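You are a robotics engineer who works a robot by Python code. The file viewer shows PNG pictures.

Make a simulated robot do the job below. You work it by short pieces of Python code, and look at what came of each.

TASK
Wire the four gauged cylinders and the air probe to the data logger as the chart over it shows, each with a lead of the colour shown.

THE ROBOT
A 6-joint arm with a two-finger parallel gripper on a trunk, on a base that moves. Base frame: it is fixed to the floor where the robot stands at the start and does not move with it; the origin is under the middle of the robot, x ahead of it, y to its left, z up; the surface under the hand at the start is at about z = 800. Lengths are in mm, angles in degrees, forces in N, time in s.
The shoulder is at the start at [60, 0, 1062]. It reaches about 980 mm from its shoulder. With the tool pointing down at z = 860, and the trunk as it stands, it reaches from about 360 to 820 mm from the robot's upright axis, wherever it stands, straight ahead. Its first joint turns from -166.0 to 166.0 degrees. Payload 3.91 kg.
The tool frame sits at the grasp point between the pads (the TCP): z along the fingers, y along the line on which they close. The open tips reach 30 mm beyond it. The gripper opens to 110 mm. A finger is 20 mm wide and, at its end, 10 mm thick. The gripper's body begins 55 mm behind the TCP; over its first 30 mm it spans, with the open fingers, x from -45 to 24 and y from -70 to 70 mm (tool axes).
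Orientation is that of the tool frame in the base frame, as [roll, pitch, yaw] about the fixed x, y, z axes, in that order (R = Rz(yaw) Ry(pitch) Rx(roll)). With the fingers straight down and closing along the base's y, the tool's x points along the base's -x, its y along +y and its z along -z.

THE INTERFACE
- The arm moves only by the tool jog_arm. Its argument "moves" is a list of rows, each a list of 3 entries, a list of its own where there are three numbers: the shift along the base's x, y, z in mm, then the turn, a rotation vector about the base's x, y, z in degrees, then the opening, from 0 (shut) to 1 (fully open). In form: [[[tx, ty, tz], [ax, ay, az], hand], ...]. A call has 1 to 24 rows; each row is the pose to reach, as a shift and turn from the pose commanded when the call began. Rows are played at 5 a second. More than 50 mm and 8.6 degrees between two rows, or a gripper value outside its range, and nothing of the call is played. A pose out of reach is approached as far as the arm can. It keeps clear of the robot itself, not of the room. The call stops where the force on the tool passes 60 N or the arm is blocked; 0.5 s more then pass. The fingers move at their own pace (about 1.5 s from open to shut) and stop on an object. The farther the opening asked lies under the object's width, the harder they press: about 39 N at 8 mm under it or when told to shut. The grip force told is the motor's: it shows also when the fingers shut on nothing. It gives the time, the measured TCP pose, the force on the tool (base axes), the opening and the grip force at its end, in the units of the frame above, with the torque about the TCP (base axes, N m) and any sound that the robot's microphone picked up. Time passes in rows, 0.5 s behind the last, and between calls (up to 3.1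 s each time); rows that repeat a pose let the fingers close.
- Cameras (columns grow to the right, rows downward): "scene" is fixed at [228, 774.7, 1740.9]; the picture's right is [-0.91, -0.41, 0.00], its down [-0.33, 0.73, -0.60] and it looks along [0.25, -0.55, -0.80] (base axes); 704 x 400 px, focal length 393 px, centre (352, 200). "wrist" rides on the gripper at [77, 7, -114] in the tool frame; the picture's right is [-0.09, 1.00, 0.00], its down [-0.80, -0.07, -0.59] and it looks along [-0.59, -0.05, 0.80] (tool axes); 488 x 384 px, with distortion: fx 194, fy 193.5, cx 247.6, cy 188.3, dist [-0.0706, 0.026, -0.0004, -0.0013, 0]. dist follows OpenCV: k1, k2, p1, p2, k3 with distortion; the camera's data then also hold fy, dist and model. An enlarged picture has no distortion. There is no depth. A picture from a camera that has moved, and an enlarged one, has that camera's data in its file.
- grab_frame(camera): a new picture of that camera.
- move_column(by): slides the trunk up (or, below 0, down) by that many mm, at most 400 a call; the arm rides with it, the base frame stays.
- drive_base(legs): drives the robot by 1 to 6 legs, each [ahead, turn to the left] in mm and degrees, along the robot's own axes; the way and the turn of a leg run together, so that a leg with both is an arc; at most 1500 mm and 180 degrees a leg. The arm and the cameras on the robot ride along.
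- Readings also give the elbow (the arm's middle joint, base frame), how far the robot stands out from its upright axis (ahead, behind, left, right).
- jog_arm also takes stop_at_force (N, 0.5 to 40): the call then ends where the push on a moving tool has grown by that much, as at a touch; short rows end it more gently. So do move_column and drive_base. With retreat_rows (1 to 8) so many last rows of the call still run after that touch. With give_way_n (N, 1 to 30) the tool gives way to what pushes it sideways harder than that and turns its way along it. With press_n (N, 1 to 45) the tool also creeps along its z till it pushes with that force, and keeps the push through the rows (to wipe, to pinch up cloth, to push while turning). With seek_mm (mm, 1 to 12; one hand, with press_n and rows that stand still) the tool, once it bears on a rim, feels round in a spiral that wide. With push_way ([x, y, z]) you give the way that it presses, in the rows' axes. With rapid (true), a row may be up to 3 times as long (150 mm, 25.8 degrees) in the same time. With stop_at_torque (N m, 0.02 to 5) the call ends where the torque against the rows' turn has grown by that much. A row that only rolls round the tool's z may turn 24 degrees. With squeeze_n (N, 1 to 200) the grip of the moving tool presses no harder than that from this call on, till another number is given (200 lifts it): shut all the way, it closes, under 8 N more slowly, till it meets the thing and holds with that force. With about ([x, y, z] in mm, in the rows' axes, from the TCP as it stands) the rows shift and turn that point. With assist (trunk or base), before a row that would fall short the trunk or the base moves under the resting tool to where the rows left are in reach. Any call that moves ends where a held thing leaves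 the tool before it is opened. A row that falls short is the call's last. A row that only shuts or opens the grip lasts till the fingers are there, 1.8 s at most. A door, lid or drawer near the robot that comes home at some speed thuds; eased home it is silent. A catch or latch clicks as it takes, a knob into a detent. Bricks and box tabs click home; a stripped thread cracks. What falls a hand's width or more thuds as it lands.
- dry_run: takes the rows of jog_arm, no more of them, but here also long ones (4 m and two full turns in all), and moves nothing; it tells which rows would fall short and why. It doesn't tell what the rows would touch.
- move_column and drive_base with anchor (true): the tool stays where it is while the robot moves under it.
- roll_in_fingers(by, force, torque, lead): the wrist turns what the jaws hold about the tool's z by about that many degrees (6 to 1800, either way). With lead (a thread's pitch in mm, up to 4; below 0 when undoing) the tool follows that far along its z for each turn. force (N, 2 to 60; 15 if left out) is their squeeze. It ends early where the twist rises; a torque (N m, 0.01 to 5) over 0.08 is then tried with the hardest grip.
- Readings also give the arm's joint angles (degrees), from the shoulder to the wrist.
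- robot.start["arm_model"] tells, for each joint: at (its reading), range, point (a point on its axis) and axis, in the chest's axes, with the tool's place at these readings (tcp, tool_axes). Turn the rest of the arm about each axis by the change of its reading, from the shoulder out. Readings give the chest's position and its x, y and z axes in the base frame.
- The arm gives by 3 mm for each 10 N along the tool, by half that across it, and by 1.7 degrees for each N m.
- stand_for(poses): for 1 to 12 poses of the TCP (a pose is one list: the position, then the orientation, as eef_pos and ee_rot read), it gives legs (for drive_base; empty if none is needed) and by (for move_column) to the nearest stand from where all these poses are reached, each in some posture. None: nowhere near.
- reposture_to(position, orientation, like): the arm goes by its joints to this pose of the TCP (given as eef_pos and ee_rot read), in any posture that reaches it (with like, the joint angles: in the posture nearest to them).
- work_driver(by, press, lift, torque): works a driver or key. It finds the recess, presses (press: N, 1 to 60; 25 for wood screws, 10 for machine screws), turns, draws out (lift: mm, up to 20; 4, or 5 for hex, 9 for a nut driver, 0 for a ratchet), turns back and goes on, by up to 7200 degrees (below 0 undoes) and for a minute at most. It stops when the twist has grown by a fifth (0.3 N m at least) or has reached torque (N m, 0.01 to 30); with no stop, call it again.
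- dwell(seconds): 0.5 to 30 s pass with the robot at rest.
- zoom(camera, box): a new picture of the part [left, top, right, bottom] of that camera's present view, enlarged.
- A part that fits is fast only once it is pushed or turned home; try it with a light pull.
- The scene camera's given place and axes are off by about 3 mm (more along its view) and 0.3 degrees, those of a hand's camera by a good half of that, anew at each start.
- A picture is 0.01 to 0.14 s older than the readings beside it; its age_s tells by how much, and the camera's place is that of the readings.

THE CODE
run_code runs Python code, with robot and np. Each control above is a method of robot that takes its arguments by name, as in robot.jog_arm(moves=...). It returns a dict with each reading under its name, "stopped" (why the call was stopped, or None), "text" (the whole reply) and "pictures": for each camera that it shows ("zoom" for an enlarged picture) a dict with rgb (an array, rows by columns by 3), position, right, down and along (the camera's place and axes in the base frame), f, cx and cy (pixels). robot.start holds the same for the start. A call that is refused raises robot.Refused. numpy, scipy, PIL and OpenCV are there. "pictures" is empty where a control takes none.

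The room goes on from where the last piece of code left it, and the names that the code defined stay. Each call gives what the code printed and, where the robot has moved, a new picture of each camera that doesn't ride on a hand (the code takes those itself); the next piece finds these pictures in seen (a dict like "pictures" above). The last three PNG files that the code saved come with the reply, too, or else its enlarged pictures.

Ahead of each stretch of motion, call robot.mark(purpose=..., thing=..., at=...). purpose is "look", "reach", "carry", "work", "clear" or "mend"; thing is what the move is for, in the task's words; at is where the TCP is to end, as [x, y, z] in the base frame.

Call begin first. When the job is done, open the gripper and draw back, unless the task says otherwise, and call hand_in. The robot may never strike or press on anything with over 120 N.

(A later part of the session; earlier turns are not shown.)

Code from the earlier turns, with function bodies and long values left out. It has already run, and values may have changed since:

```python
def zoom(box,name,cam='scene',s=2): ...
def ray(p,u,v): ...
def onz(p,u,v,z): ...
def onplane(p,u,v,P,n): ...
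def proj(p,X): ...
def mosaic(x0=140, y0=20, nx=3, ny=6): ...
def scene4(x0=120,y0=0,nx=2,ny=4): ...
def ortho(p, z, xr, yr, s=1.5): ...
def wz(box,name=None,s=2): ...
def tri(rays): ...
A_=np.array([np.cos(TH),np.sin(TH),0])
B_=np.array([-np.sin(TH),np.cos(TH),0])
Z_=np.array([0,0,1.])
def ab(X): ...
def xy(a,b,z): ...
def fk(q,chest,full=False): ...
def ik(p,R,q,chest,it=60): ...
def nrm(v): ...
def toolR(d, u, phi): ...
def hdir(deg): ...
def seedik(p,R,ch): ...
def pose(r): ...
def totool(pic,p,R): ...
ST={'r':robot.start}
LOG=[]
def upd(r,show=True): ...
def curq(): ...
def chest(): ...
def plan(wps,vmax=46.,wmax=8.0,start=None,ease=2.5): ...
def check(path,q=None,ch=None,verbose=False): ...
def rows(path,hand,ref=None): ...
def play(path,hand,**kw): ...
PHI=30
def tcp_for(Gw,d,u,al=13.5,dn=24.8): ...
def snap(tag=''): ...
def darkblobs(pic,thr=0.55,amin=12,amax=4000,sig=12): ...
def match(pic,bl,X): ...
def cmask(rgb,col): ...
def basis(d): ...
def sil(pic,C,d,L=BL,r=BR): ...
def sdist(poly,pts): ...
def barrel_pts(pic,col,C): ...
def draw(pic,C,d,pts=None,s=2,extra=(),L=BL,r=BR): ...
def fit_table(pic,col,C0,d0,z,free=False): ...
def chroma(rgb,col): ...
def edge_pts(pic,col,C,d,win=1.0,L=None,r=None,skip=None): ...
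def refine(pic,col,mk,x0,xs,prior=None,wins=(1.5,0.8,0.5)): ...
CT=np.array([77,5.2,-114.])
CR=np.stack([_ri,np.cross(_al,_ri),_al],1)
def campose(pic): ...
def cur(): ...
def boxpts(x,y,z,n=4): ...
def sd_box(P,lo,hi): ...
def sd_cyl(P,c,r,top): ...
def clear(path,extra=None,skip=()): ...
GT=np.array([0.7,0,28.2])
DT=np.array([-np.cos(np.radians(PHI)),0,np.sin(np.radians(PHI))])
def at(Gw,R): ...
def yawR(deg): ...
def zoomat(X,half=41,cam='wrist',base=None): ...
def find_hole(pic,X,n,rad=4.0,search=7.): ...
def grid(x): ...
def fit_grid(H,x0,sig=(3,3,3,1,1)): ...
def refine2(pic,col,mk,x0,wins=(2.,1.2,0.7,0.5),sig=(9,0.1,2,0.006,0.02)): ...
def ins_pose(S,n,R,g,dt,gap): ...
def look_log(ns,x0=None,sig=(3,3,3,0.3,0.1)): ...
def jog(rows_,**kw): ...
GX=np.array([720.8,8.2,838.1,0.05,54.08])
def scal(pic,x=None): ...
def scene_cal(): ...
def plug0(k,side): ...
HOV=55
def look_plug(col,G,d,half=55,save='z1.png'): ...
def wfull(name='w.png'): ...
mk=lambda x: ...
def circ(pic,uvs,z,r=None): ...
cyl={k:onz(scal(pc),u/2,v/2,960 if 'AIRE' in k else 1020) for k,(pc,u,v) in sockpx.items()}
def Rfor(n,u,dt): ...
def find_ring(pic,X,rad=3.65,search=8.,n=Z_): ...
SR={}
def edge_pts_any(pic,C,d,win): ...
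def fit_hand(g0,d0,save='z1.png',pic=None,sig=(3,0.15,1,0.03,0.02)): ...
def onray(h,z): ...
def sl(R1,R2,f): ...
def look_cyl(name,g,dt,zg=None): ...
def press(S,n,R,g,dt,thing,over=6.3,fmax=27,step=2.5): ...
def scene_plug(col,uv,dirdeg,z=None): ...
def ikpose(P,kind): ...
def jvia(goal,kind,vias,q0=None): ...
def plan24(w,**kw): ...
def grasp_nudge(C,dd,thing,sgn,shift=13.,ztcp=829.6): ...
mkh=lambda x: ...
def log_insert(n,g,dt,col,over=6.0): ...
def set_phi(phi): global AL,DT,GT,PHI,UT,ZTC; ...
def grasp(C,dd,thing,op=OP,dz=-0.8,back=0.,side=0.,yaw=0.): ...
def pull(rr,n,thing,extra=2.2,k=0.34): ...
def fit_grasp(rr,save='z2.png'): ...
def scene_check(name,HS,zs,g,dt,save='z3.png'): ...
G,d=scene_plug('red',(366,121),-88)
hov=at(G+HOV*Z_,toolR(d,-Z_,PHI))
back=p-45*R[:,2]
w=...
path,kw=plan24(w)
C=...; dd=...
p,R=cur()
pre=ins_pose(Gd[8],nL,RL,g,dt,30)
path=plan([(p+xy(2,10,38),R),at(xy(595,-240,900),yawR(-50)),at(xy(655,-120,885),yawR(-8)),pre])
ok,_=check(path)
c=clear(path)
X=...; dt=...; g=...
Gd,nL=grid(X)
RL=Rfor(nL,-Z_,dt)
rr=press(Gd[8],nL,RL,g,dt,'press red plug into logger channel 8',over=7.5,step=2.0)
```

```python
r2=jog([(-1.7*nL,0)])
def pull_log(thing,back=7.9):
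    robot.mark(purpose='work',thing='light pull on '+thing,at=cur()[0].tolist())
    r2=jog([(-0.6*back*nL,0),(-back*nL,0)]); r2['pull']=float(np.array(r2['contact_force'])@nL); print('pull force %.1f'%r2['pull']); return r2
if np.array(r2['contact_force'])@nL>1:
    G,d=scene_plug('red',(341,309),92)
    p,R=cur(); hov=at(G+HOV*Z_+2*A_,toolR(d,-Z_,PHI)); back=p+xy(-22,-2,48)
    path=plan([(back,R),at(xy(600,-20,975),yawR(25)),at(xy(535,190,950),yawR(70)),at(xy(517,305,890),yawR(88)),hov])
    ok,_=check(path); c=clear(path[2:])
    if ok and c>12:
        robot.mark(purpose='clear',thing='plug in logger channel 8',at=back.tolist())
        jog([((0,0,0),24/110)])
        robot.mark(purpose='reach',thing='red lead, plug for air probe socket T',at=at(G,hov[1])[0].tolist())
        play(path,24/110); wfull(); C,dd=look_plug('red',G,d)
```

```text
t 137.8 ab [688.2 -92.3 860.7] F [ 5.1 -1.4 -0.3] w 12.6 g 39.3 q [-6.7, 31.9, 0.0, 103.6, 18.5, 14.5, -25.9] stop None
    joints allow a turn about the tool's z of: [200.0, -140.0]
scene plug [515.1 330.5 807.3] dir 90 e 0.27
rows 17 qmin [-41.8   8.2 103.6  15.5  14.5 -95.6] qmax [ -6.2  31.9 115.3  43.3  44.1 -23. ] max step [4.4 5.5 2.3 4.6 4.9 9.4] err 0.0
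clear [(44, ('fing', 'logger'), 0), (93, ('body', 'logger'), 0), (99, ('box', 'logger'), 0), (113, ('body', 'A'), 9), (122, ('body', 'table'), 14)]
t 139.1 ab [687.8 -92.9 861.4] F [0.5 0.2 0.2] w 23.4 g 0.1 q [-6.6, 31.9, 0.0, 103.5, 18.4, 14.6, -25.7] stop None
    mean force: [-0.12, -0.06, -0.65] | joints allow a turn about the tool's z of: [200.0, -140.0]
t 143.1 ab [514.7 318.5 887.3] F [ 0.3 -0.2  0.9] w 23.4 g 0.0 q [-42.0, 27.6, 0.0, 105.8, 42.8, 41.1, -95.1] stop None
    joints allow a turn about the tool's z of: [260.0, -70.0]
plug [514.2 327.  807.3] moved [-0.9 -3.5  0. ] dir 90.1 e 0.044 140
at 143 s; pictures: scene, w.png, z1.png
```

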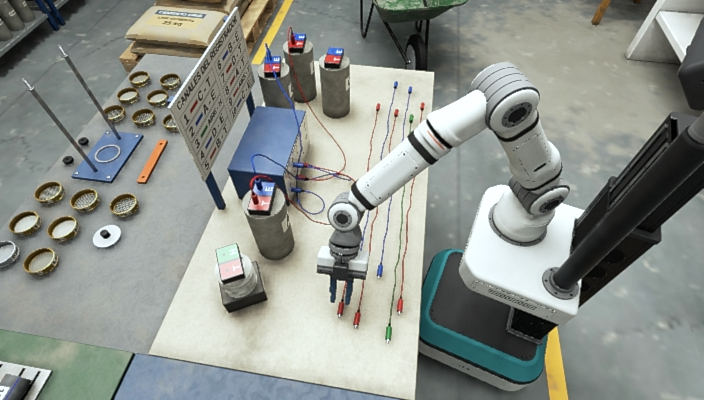

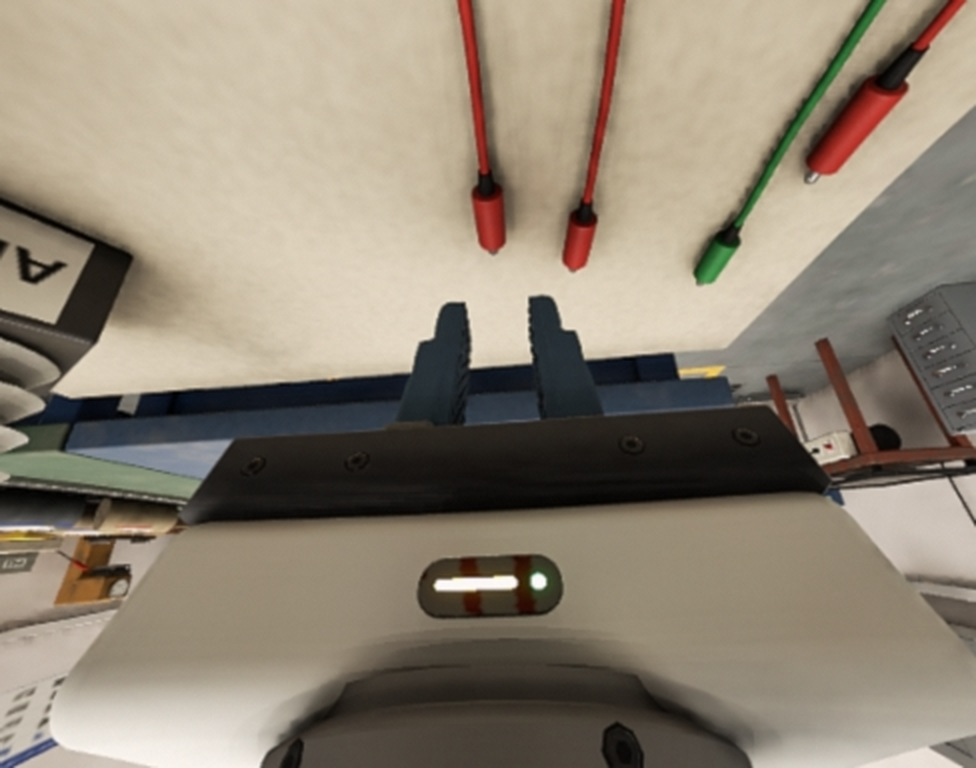

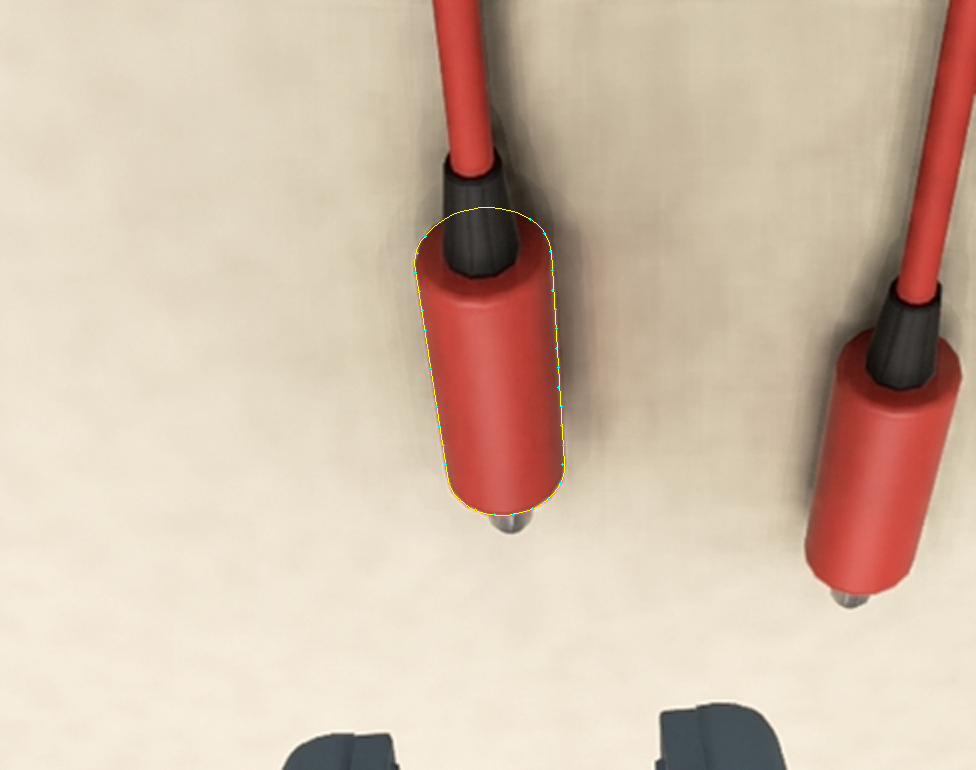

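```python
L=[l for l in LOG if l['time_s']==117.5][0]; p_,R_=pose(L); M=R_@CR
pc=dict(ST['pic'],position=p_+R_@CT,right=M[:,0],down=M[:,1],along=M[:,2])
Xh,e=tri([ray(pc,331/2-.25,395/2-.25),SR['AIRE-H']]); print(ab(Xh),e)
Xa,e=tri([ray(pc,505/2-.25,370/2-.25),SR['A-T']]); print(ab(Xa),e)
zA=float(np.clip(Xh[2]+0.5*(1021-Xa[2]),950,968)); print(zA)
for k in('AIRE-H','AIRE-T'): cyl[k]=onray({'ray':SR[k]},zA); print(k,ab(cyl[k]))
rr=grasp(C,dd,'red lead, plug for air probe socket T',op=24/110,dz=-0.7)
g,dt=fit_grasp(rr)
p,R=cur(); AZ=-6
Rg=Rfor(-Z_,hdir(AZ),dt); pre=ins_pose(cyl['AIRE-T'],-Z_,Rg,g,dt,30)
w=[(p+xy(5,0,40),R)]+jvia(pre,'cL',[(xy(565,325,950),0.3),(xy(660,345,1030),0.72),(pre[0]+xy(-16,2,16),0.97)])
path,kw=plan24(w); ok,_=check(path); c=clear(path[1:],extra=np.array([g+dt*25,g+dt*15]))
if ok and c>8 and (g-GT)@DT>-2.5 and 11.8<rr['width']<13.2:
    robot.mark(purpose='carry',thing='red lead to air probe socket T',at=pre[0].tolist())
    play(path,0,**kw); wfull(); g,dt=fit_hand(g,dt,sig=(3,0.1,1,0.02,0.02)); HS=look_cyl('AIRE-T',g,dt)
    if 'AIRE-T' in HS: scene_check('AIRE-T',HS,(zA-3,zA,zA+3),g,dt)
```

```text
[784.  307.6 961.2] [0.4, 0.4]
[ 731.5  195.7 1019.7] [0.2, 0.2]
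961.878014834494
AIRE-H [783.2 308.  961.9]
AIRE-T [762.4 344.5 961.9]
clear [(66, ('body', 'table'), 0), (66, ('cam', 'table'), 0), (98, ('box', 'table'), 0), (107, ('wrist', 'table'), 0), (122, ('wrist', 'A'), 0)]
t 145.3 ab [517.1 311.4 830. ] F [-0.5  0.3  1.2] w 12.2 g 39.1 q [-41.2, 32.6, 0.0, 108.0, 49.5, 36.1, -104.5] stop None
    joints allow a turn about the tool's z of: [270.0, -60.0]
grasp off [ 1.4 -2.6  0.8]
F 1.2 h 0.1 dn -1.00
in hand: along 2.59 down -0.21 y -0.07 pitch -0.1 yaw -0.5 n 51 54
wmax 8.0
rows 19 qmin [ -53.7   27.7   73.1  -71.7   36.1 -104.5] qmax [-40.8  38.7 108.   49.5  55.5 -88.3] max step [1.3 2.4 4.6 9.8 3.8 4.7] err 0.0
clear [(17, ('plug', 'air'), 17), (36, ('fing', 'air'), 17), (77, ('body', 'air'), 17), (79, ('box', 'air'), 17), (80, ('cam', 'A'), 5)]
t 149.6 ab [ 741.   347.5 1025.5] F [ 0.1 -0.4  0.8] w 12.2 g 39.2 q [-52.1, 38.8, 0.0, 74.9, -70.9, 38.6, -89.3] stop None
    joints allow a turn about the tool's z of: [260.0, -80.0]
in hand: along 0.01 down -0.01 y -0.03 pitch -0.4 yaw 0.3 n 48 53
AIRE-H [783.2 305.3 961.9] r 3.62 inl 1.0 con 28 tri [787.6 303.5 953.2] [0.4, 0.4]
AIRE-T [762.1 342.2 961.9] r 3.64 inl 1.0 con 39 tri [764.6 342.1 956.5] [0.1, 0.1]
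z by spacing 962.3
958.878014834494 pin-socket [-0.7  1.5 24.8]
961.878014834494 pin-socket [ 0.6  1.4 21.8]
964.878014834494 pin-socket [ 1.9  1.4 18.8]
at 150 s; pictures: scene, w.png, z1.png, z3.png
```

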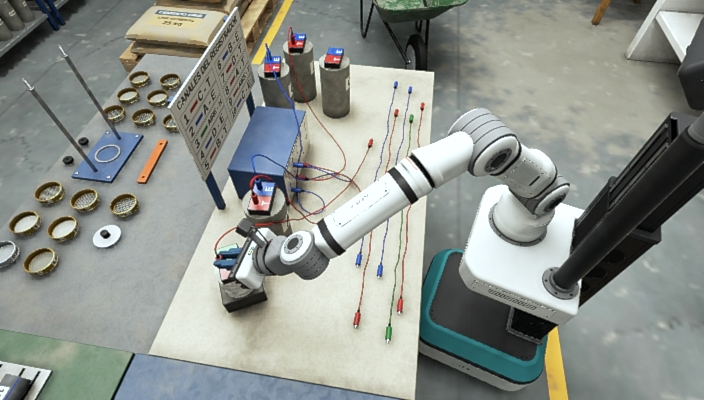

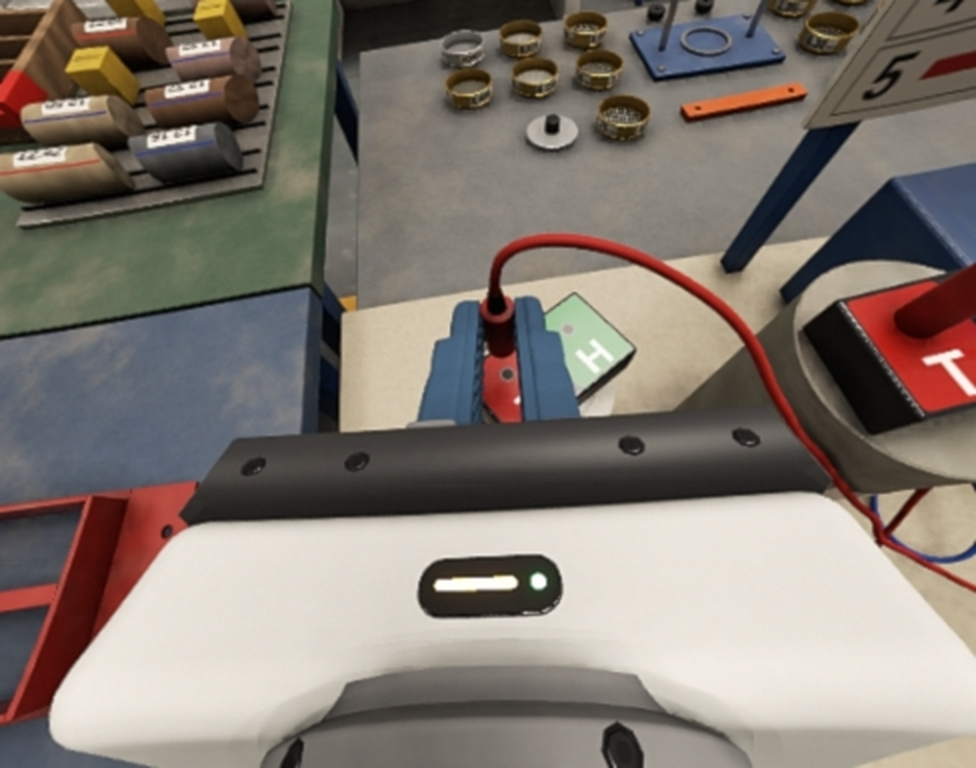

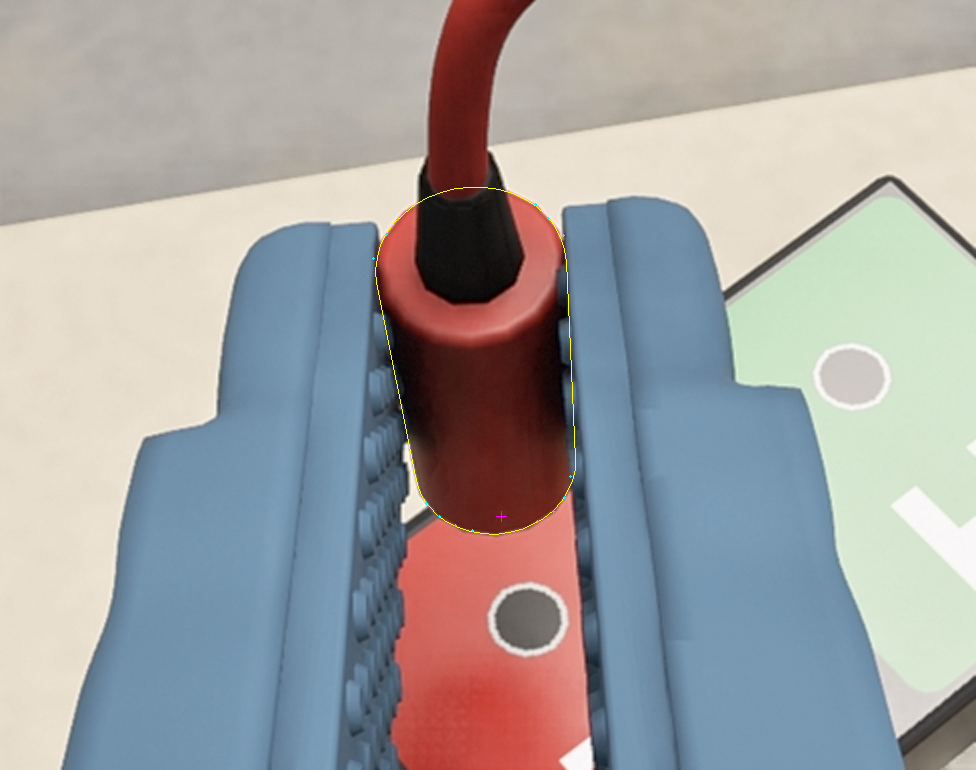

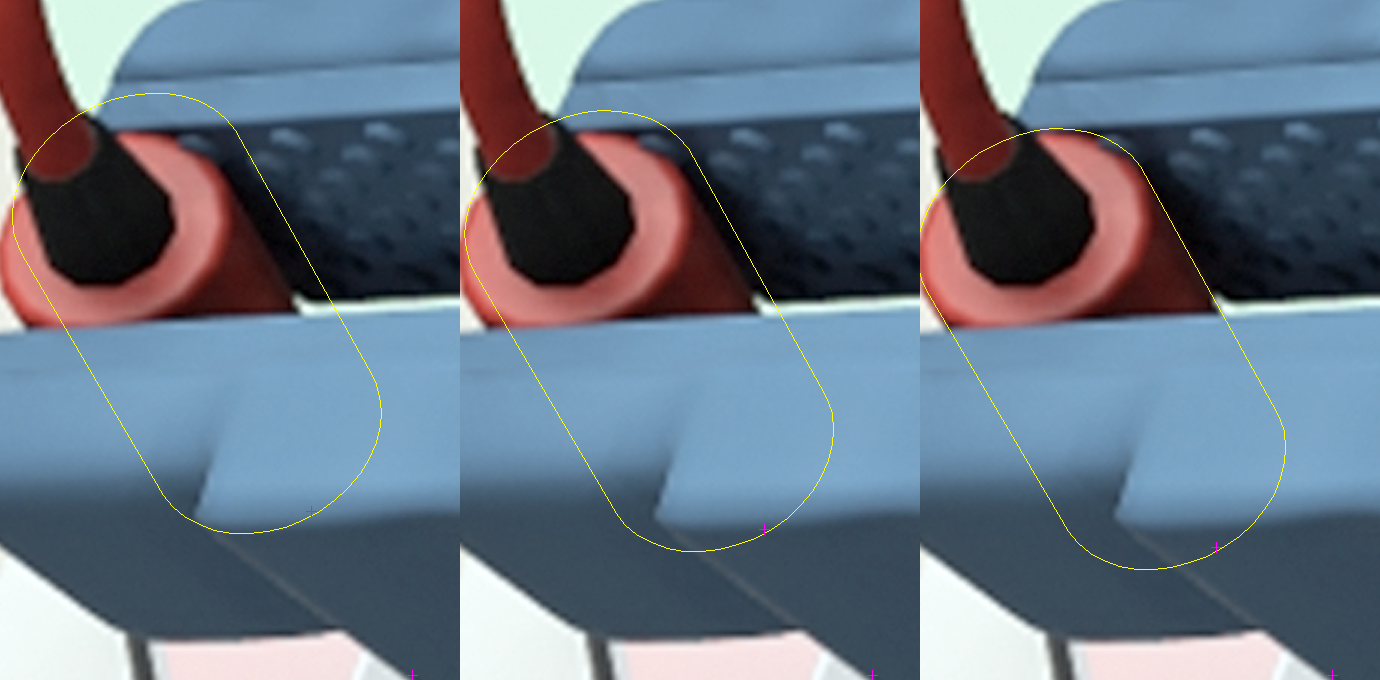

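```python
Rg=Rfor(-Z_,hdir(AZ),dt)
rr=press(onray(HS['AIRE-T'],964),-Z_,Rg,g,dt,'press red plug into air probe socket T',over=13.5)
if rr['snap'] and not rr['stopped']: r2=pull(rr,-Z_,'the plug in air probe socket T',extra=2.6,k=rr['k'])
G,d=scene_plug('red',(371,143),-95)
zoom([270,110,430,230],'z3.png')
```

```text
gap 29.5 lat [-1.9 -1.4  0. ] turn [ 0.3 -0.5 -0.2]
t 152.9 ab [737.5 346.8 995.2] F [ 1.4  0.  21.2] w 12.2 g 38.7 q [-52.3, 40.2, 0.0, 78.7, -80.3, 37.5, -78.4] stop None
    joints allow a turn about the tool's z of: [250.0, -90.0] | heard: snap
at [ 0.4  0.4 -1.6] snap True k 0.56
t 153.6 ab [738.5 346.1 994.6] F [ 1.8 -1.1 -1.6] w 12.2 g 38.8 q [-52.2, 39.9, 0.0, 78.2, -77.3, 37.5, -81.6] stop None
    joints allow a turn about the tool's z of: [250.0, -90.0]
pull force 1.6
scene plug [ 519.5 -250.2  807.3] dir -96 e 0.32
z3.png {'f': 1310.0, 'cx': 358.7, 'cy': 300.0} (400, 704, 3)
at 154 s; pictures: scene, z3.png
```

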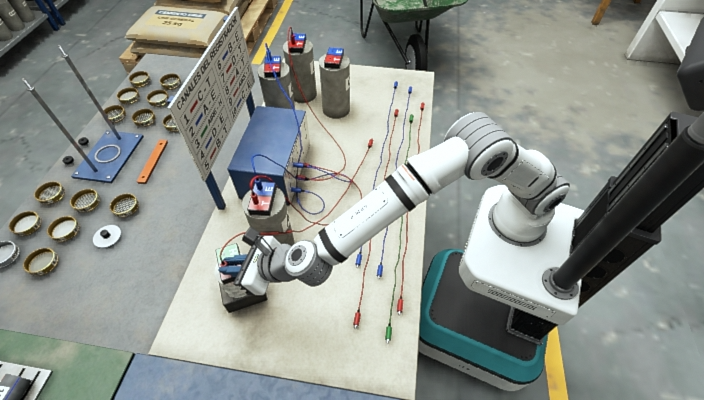

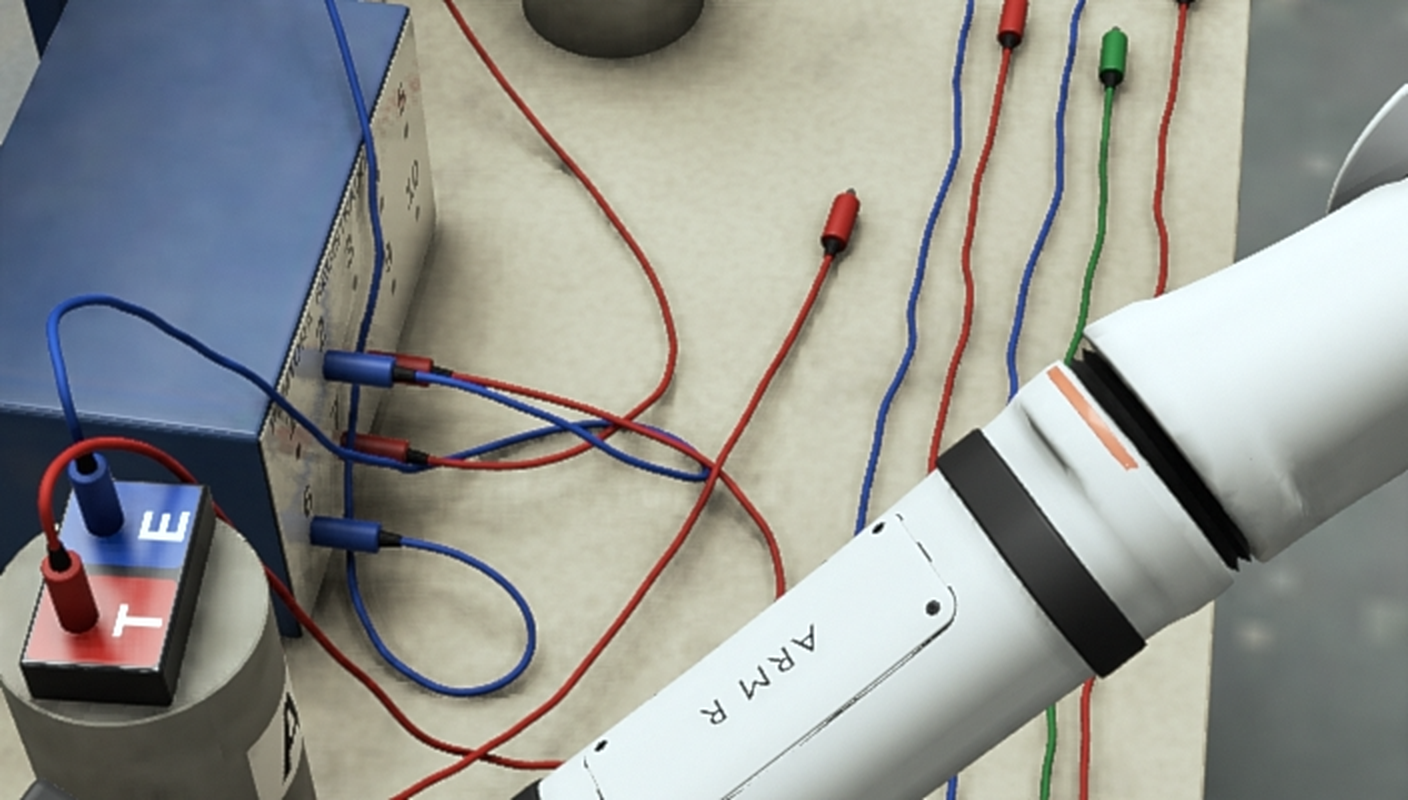

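```python
p,R=cur(); hov=at(G+HOV*Z_+3*A_,toolR(d,-Z_,PHI)); back=p-45*R[:,2]
w=[(back,R)]+jvia(hov,'R',[(xy(610,300,1050),0.2),(xy(545,120,1045),0.47),(xy(520,-80,995),0.74),(xy(520,-210,925),0.95)])
path,kw=plan24(w); ok,_=check(path); c=clear(path[2:])
if ok and c>12:
    robot.mark(purpose='clear',thing='plug in air probe socket T',at=back.tolist())
    jog([((0,0,0),24/110)])
    robot.mark(purpose='reach',thing='red lead, free plug for logger channel 9',at=at(G,hov[1])[0].tolist())
    play(path,24/110,**kw); wfull(); C,dd=look_plug('red',G,d); zoom([190,140,400,310],'z3.png')
```

```text
wmax 12.5
rows 24 qmin [-58.8   6.6  78.2 -77.9  37.5 -81.6] qmax [ -0.9  39.9 117.6 -41.6  59.  111. ] max step [ 4.8  4.8  5.3  3.9  4.9 10.2] err 0.0
clear [(66, ('fing', 'air'), 0), (84, ('fing', 'A'), 5), (122, ('body', 'table'), 21), (123, ('cam', 'table'), 21), (132, ('body', 'logger'), 21)]
t 154.3 ab [738.2 346.2 995.7] F [ 0.4  0.1 -0.4] w 24.2 g 0.1 q [-52.2, 39.8, 0.0, 78.2, -77.1, 37.5, -81.8] stop None
    mean force: [0.74, 0.57, -0.77] | joints allow a turn about the tool's z of: [250.0, -90.0]
t 159.6 ab [ 525.6 -232.5  885.7] F [ 0.4 -0.4  0.2] w 24.2 g 0.1 q [-1.6, 25.2, 0.0, 110.2, -41.7, 48.5, 111.9] stop None
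    joints allow a turn about the tool's z of: [60.0, -280.0]
plug [ 523.3 -248.8  807.3] moved [3.8 1.4 0. ] dir -95.9 e 0.115 141
z3.png {'f': 924.7, 'cx': 486.1, 'cy': 141.2} (400, 704, 3)
at 160 s; pictures: scene, w.png, z1.png, z3.png
```

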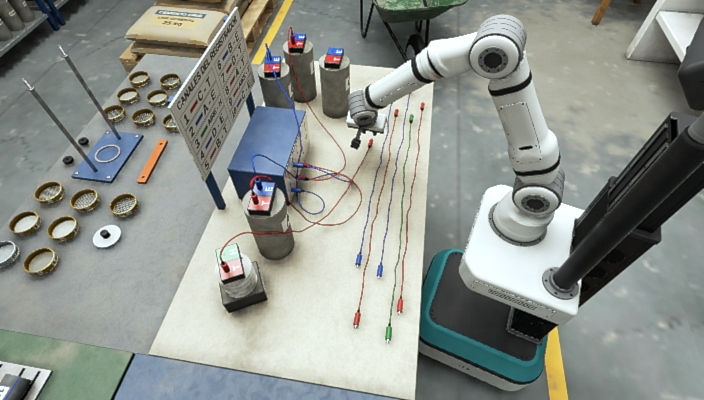

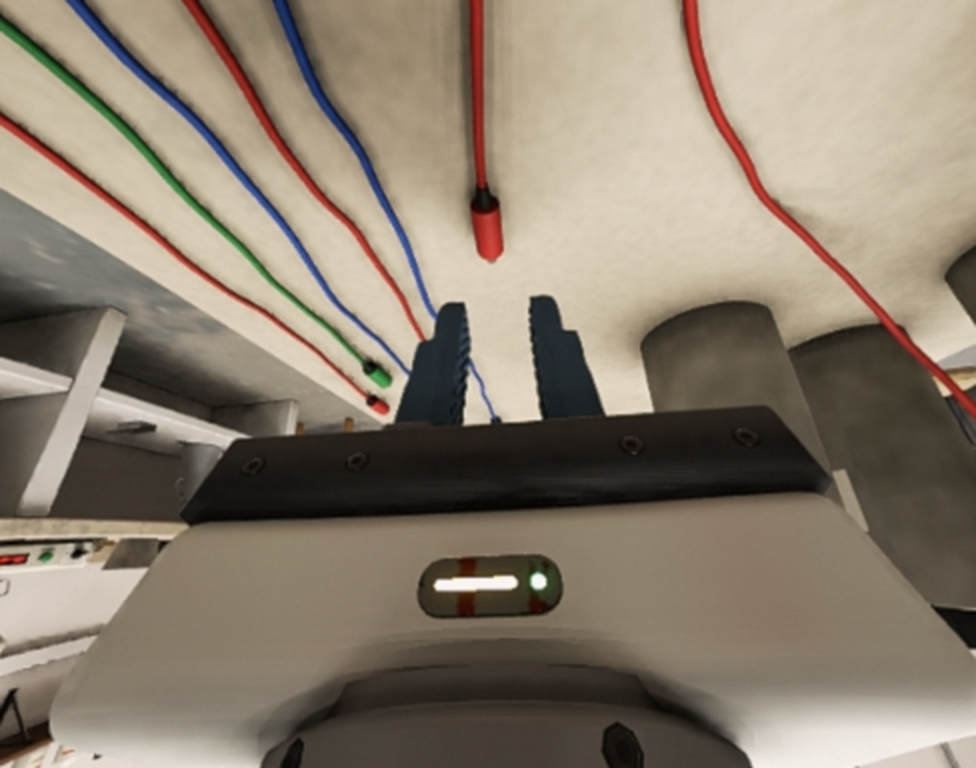

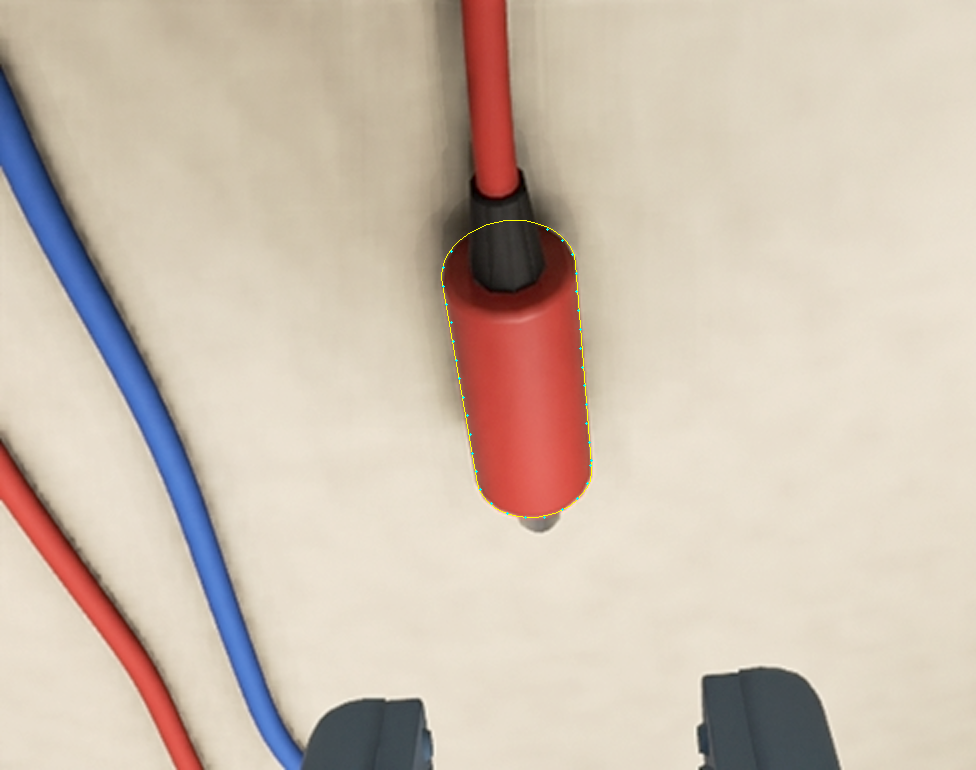

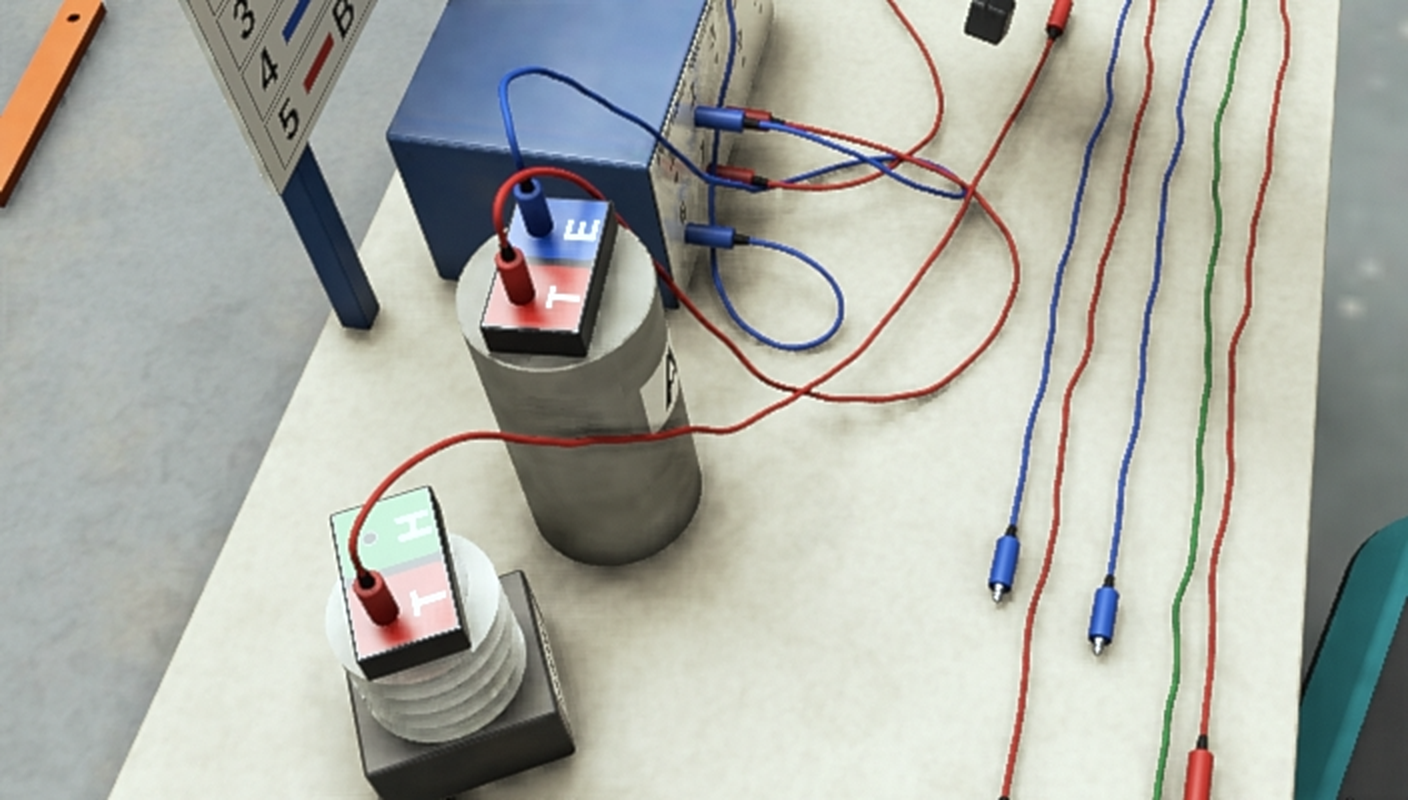

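```python
rr=grasp(C,dd,'red lead, free plug for logger channel 9',op=24/110,dz=-1.0,back=-0.5)
g,dt=fit_grasp(rr)
p,R=cur(); Gd,nL=grid(GX); RL=Rfor(nL,-Z_,dt); pre=ins_pose(Gd[9],nL,RL,g,dt,30)
path=plan([(p+xy(6,8,36),R),at(xy(585,-190,885),yawR(-52)),at(xy(655,-150,868),yawR(-8)),pre])
ok,_=check(path); c=clear(path)
if ok and c>12 and (g-GT)@DT>-2.5 and 11.8<rr['width']<13.2:
    robot.mark(purpose='carry',thing='red lead to logger channel 9',at=pre[0].tolist())
    play(path,0); wfull(); g,dt=fit_hand(g,dt,sig=(3,0.1,1,0.02,0.02)); X=look_log([9,10,5],sig=(2,3,2,0.05,0.02)); zoom([270,120,390,190],'z3.png')
```

```text
clear [(65, ('body', 'table'), 0), (66, ('cam', 'table'), 0), (98, ('box', 'table'), 0), (107, ('wrist', 'table'), 0), (130, ('body', 'logger'), 0)]
t 161.6 ab [ 521.2 -234.5  830.6] F [ 0.5 -0.2 -0.1] w 12.4 g 39.1 q [-1.3, 30.1, 0.0, 112.8, -47.1, 42.8, 119.0] stop None
    joints allow a turn about the tool's z of: [50.0, -290.0]
grasp off [-2.4  0.   1.8]
F -0.1 h 0.8 dn -0.54
in hand: along 0.65 down -0.15 y -0.17 pitch -0.1 yaw 0.5 n 53 57
rows 15 qmin [ -5.   19.8 106.4 -47.1  15.6 -36.8] qmax [ -1.   30.1 114.5  25.7  47.7 119. ] max step [ 1.4  3.3  2.3 15.4  4.  22.2] err 0.0
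clear [(33, ('fing', 'logger'), 14), (50, ('box', 'logger'), 14), (62, ('body', 'logger'), 14), (81, ('body', 'table'), 0), (82, ('cam', 'table'), 0)]
t 165.0 ab [ 659.4 -141.   861.1] F [-0.3  0.4  0.1] w 12.4 g 39.5 q [-1.3, 30.1, 0.0, 106.4, 24.5, 15.6, -35.2] stop None
    joints allow a turn about the tool's z of: [210.0, -140.0]
in hand: along -0.26 down 0.01 y -0.00 pitch 0.9 yaw -0.8 n 54 58
holes [9, 10]
grid [720.45, 7.61, 838.18, 0.05, 54.08] rms 0.02
z3.png {'f': 2245.7, 'cx': 477.7, 'cy': 457.1} (400, 704, 3)
at 165 s; pictures: scene, w.png, z1.png, z3.png
```

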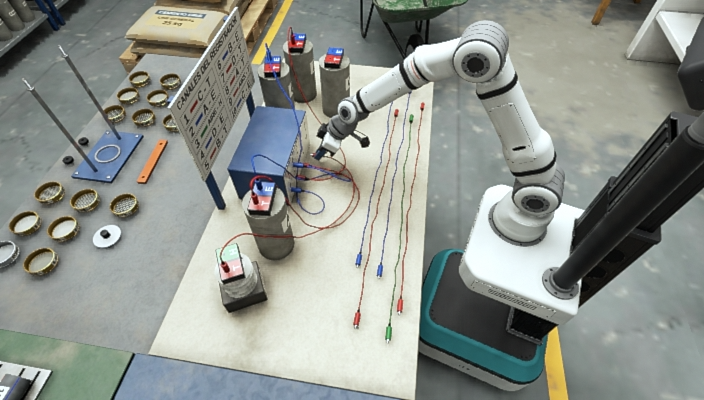

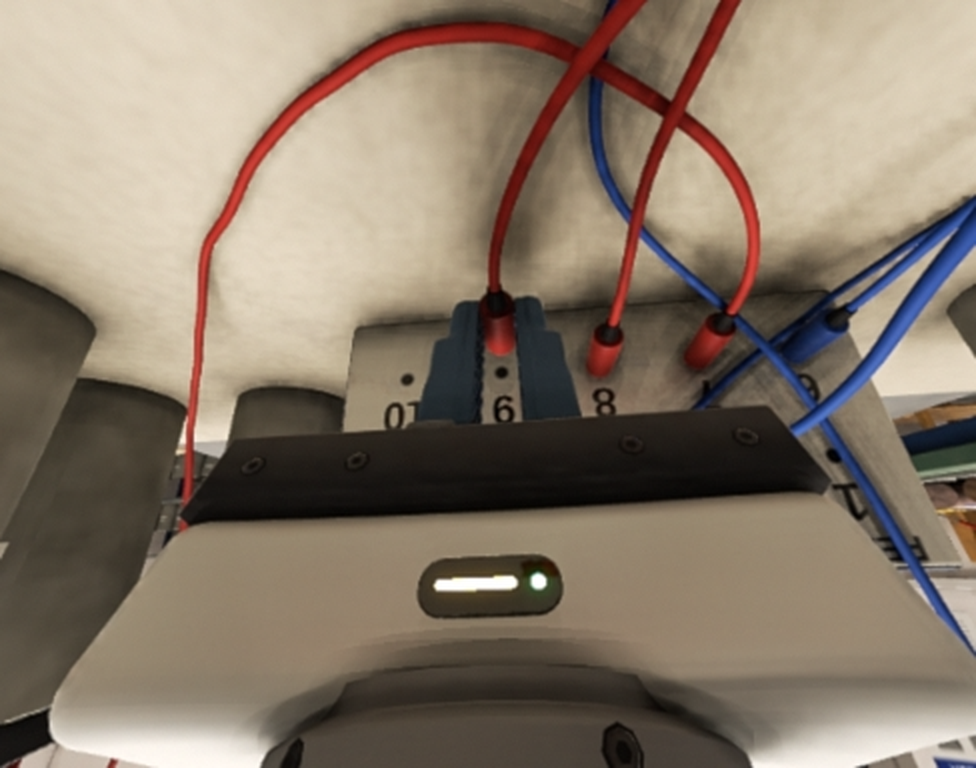

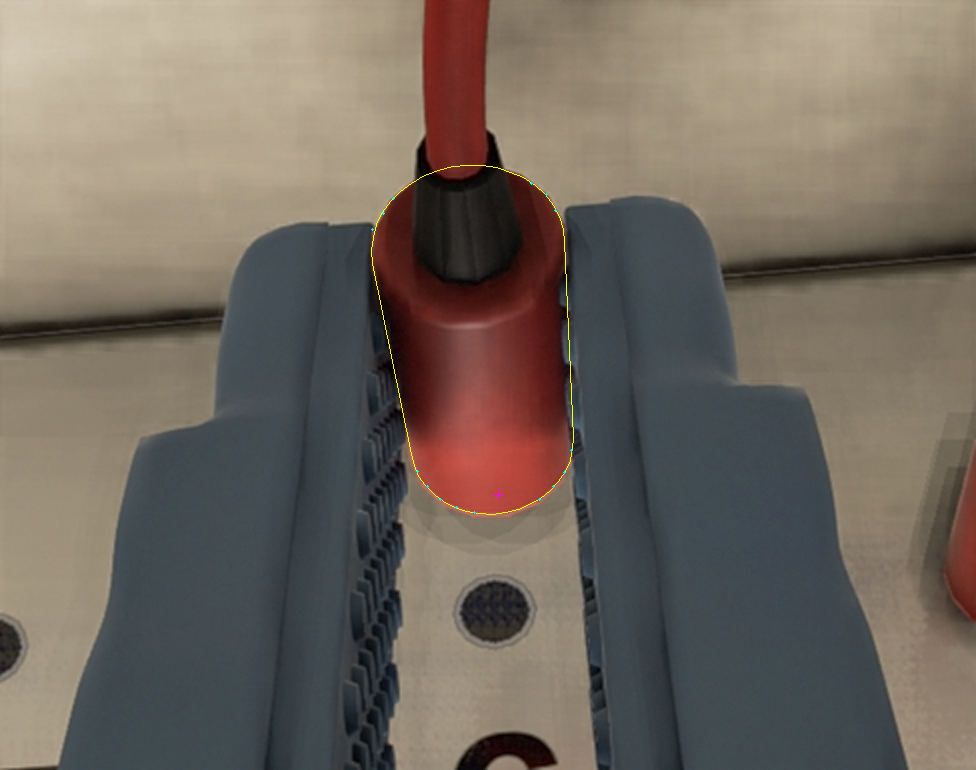

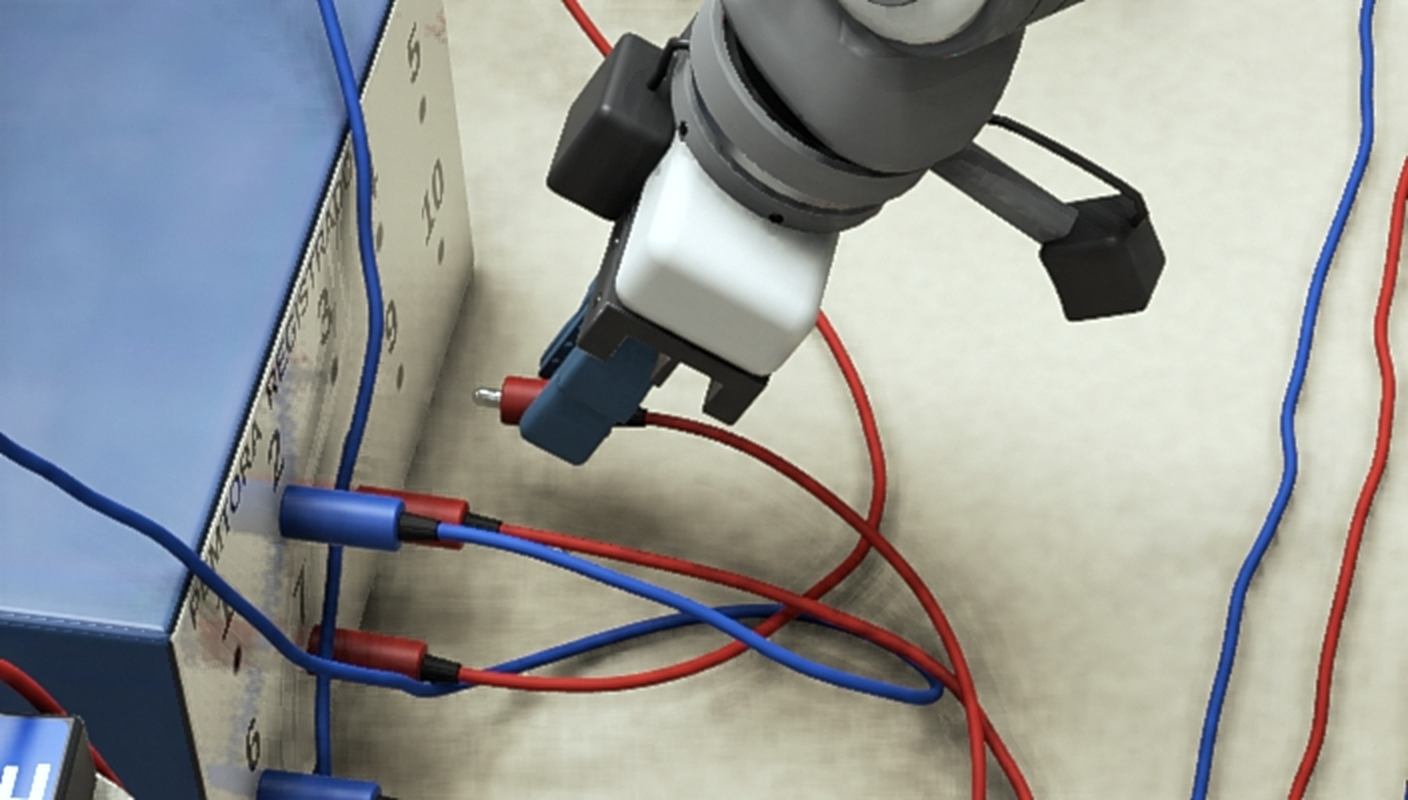

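```python
Gd,nL=grid(X); dt=nrm(DT+0.4*(dt-DT)); g=g+0.15*DT; RL=Rfor(nL,-Z_,dt)
rr=press(Gd[9],nL,RL,g,dt,'press red plug into logger channel 9',over=7.5,step=2.0)
if rr['snap'] and not rr['stopped']: r2=pull_log('the plug in logger channel 9')
zoom([280,140,346,178],'z2.png')
G,d=scene_plug('blue',(395,85),-88)
```

```text
gap 29.4 lat [ 0.  -2.6  1.6] turn [ 0.3 -0.5  0.8]
t 168.5 ab [ 690.7 -143.4  863.4] F [-13.1  -0.4  -1.4] w 12.4 g 38.8 q [-1.6, 33.6, 0.0, 99.6, 20.9, 19.3, -31.7] stop None
    joints allow a turn about the tool's z of: [200.0, -140.0] | heard: snap
at [0.7 1.7 1.6] snap True k 0.52
t 169.1 ab [ 690.3 -143.3  862.9] F [ 6.   1.  -2.8] w 12.4 g 39.0 q [-1.5, 33.1, 0.0, 100.7, 23.1, 17.8, -34.0] stop None
    joints allow a turn about the tool's z of: [210.0, -140.0]
pull force 6.0
z2.png {'f': 4136.8, 'cx': 762.5, 'cy': 631.6} (400, 704, 3)
scene plug [ 409.2 -558.2  807.3] dir -90 e 2.07
at 169 s; pictures: scene, z2.png
```

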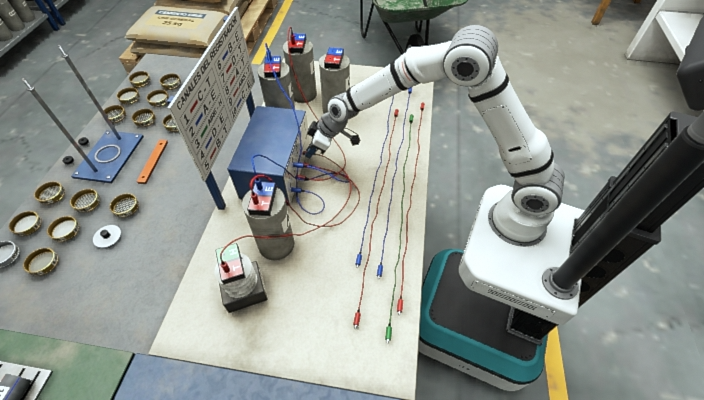

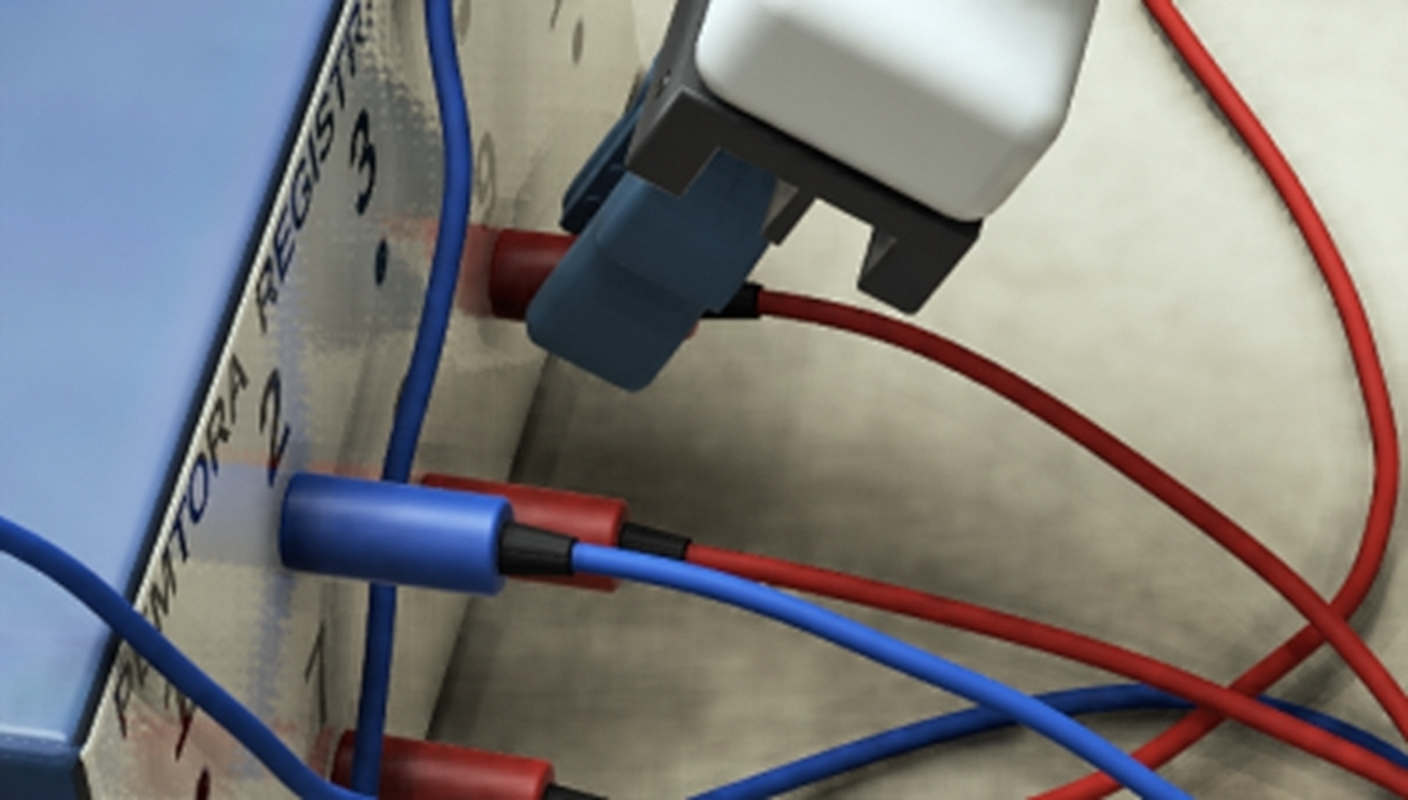

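```python
G,d=scene_plug('blue',(359,259),88)
p,R=cur(); hov=at(G+HOV*Z_+1*A_-3*B_,toolR(d,-Z_,PHI)); back=p+xy(-24,0,48)
path=plan([(back,R),at(xy(590,-70,965),yawR(25)),at(xy(515,90,935),yawR(68)),at(xy(494,168,885),yawR(86)),hov])
ok,_=check(path); c=clear(path[2:])
if ok and c>12:
    robot.mark(purpose='clear',thing='plug in logger channel 9',at=back.tolist())
    jog([(1.5*nL,24/110)])
    robot.mark(purpose='reach',thing='blue lead, plug for logger channel 4',at=at(G,hov[1])[0].tolist())
    play(path,24/110); wfull(); C,dd=look_plug('blue',G,d); zoom([270,120,390,210],'z3.png')
```

```text
scene plug [491.7 189.7 807.3] dir 88 e 0.28
rows 16 qmin [ -26.4    7.8  100.7   20.    17.8 -111.4] qmax [ -0.9  33.1 120.   45.4  46.7 -30.9] max step [4.  5.7 3.3 4.5 4.4 9.8] err 0.0
clear [(46, ('fing', 'logger'), 0), (93, ('body', 'logger'), 0), (98, ('box', 'logger'), 0), (122, ('body', 'table'), 13), (123, ('cam', 'table'), 13)]
t 170.0 ab [ 688.3 -144.4  862.8] F [ 0.9 -0.6  0.2] w 23.6 g 0.0 q [-1.5, 33.1, 0.0, 100.7, 23.2, 17.8, -34.2] stop None
    joints allow a turn about the tool's z of: [210.0, -140.0]
t 173.7 ab [492.9 168.5 887.6] F [-0.1  0.4  0.7] w 23.6 g 0.1 q [-26.0, 19.2, 0.0, 119.6, 44.6, 43.5, -111.0] stop None
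    joints allow a turn about the tool's z of: [280.0, -60.0]
plug [491.2 187.1 807.3] moved [-0.6 -2.6  0. ] dir 88.1 e 0.057 141
z3.png {'f': 1746.7, 'cx': 449.8, 'cy': 355.6} (400, 704, 3)
at 174 s; pictures: scene, w.png, z1.png, z3.png
```

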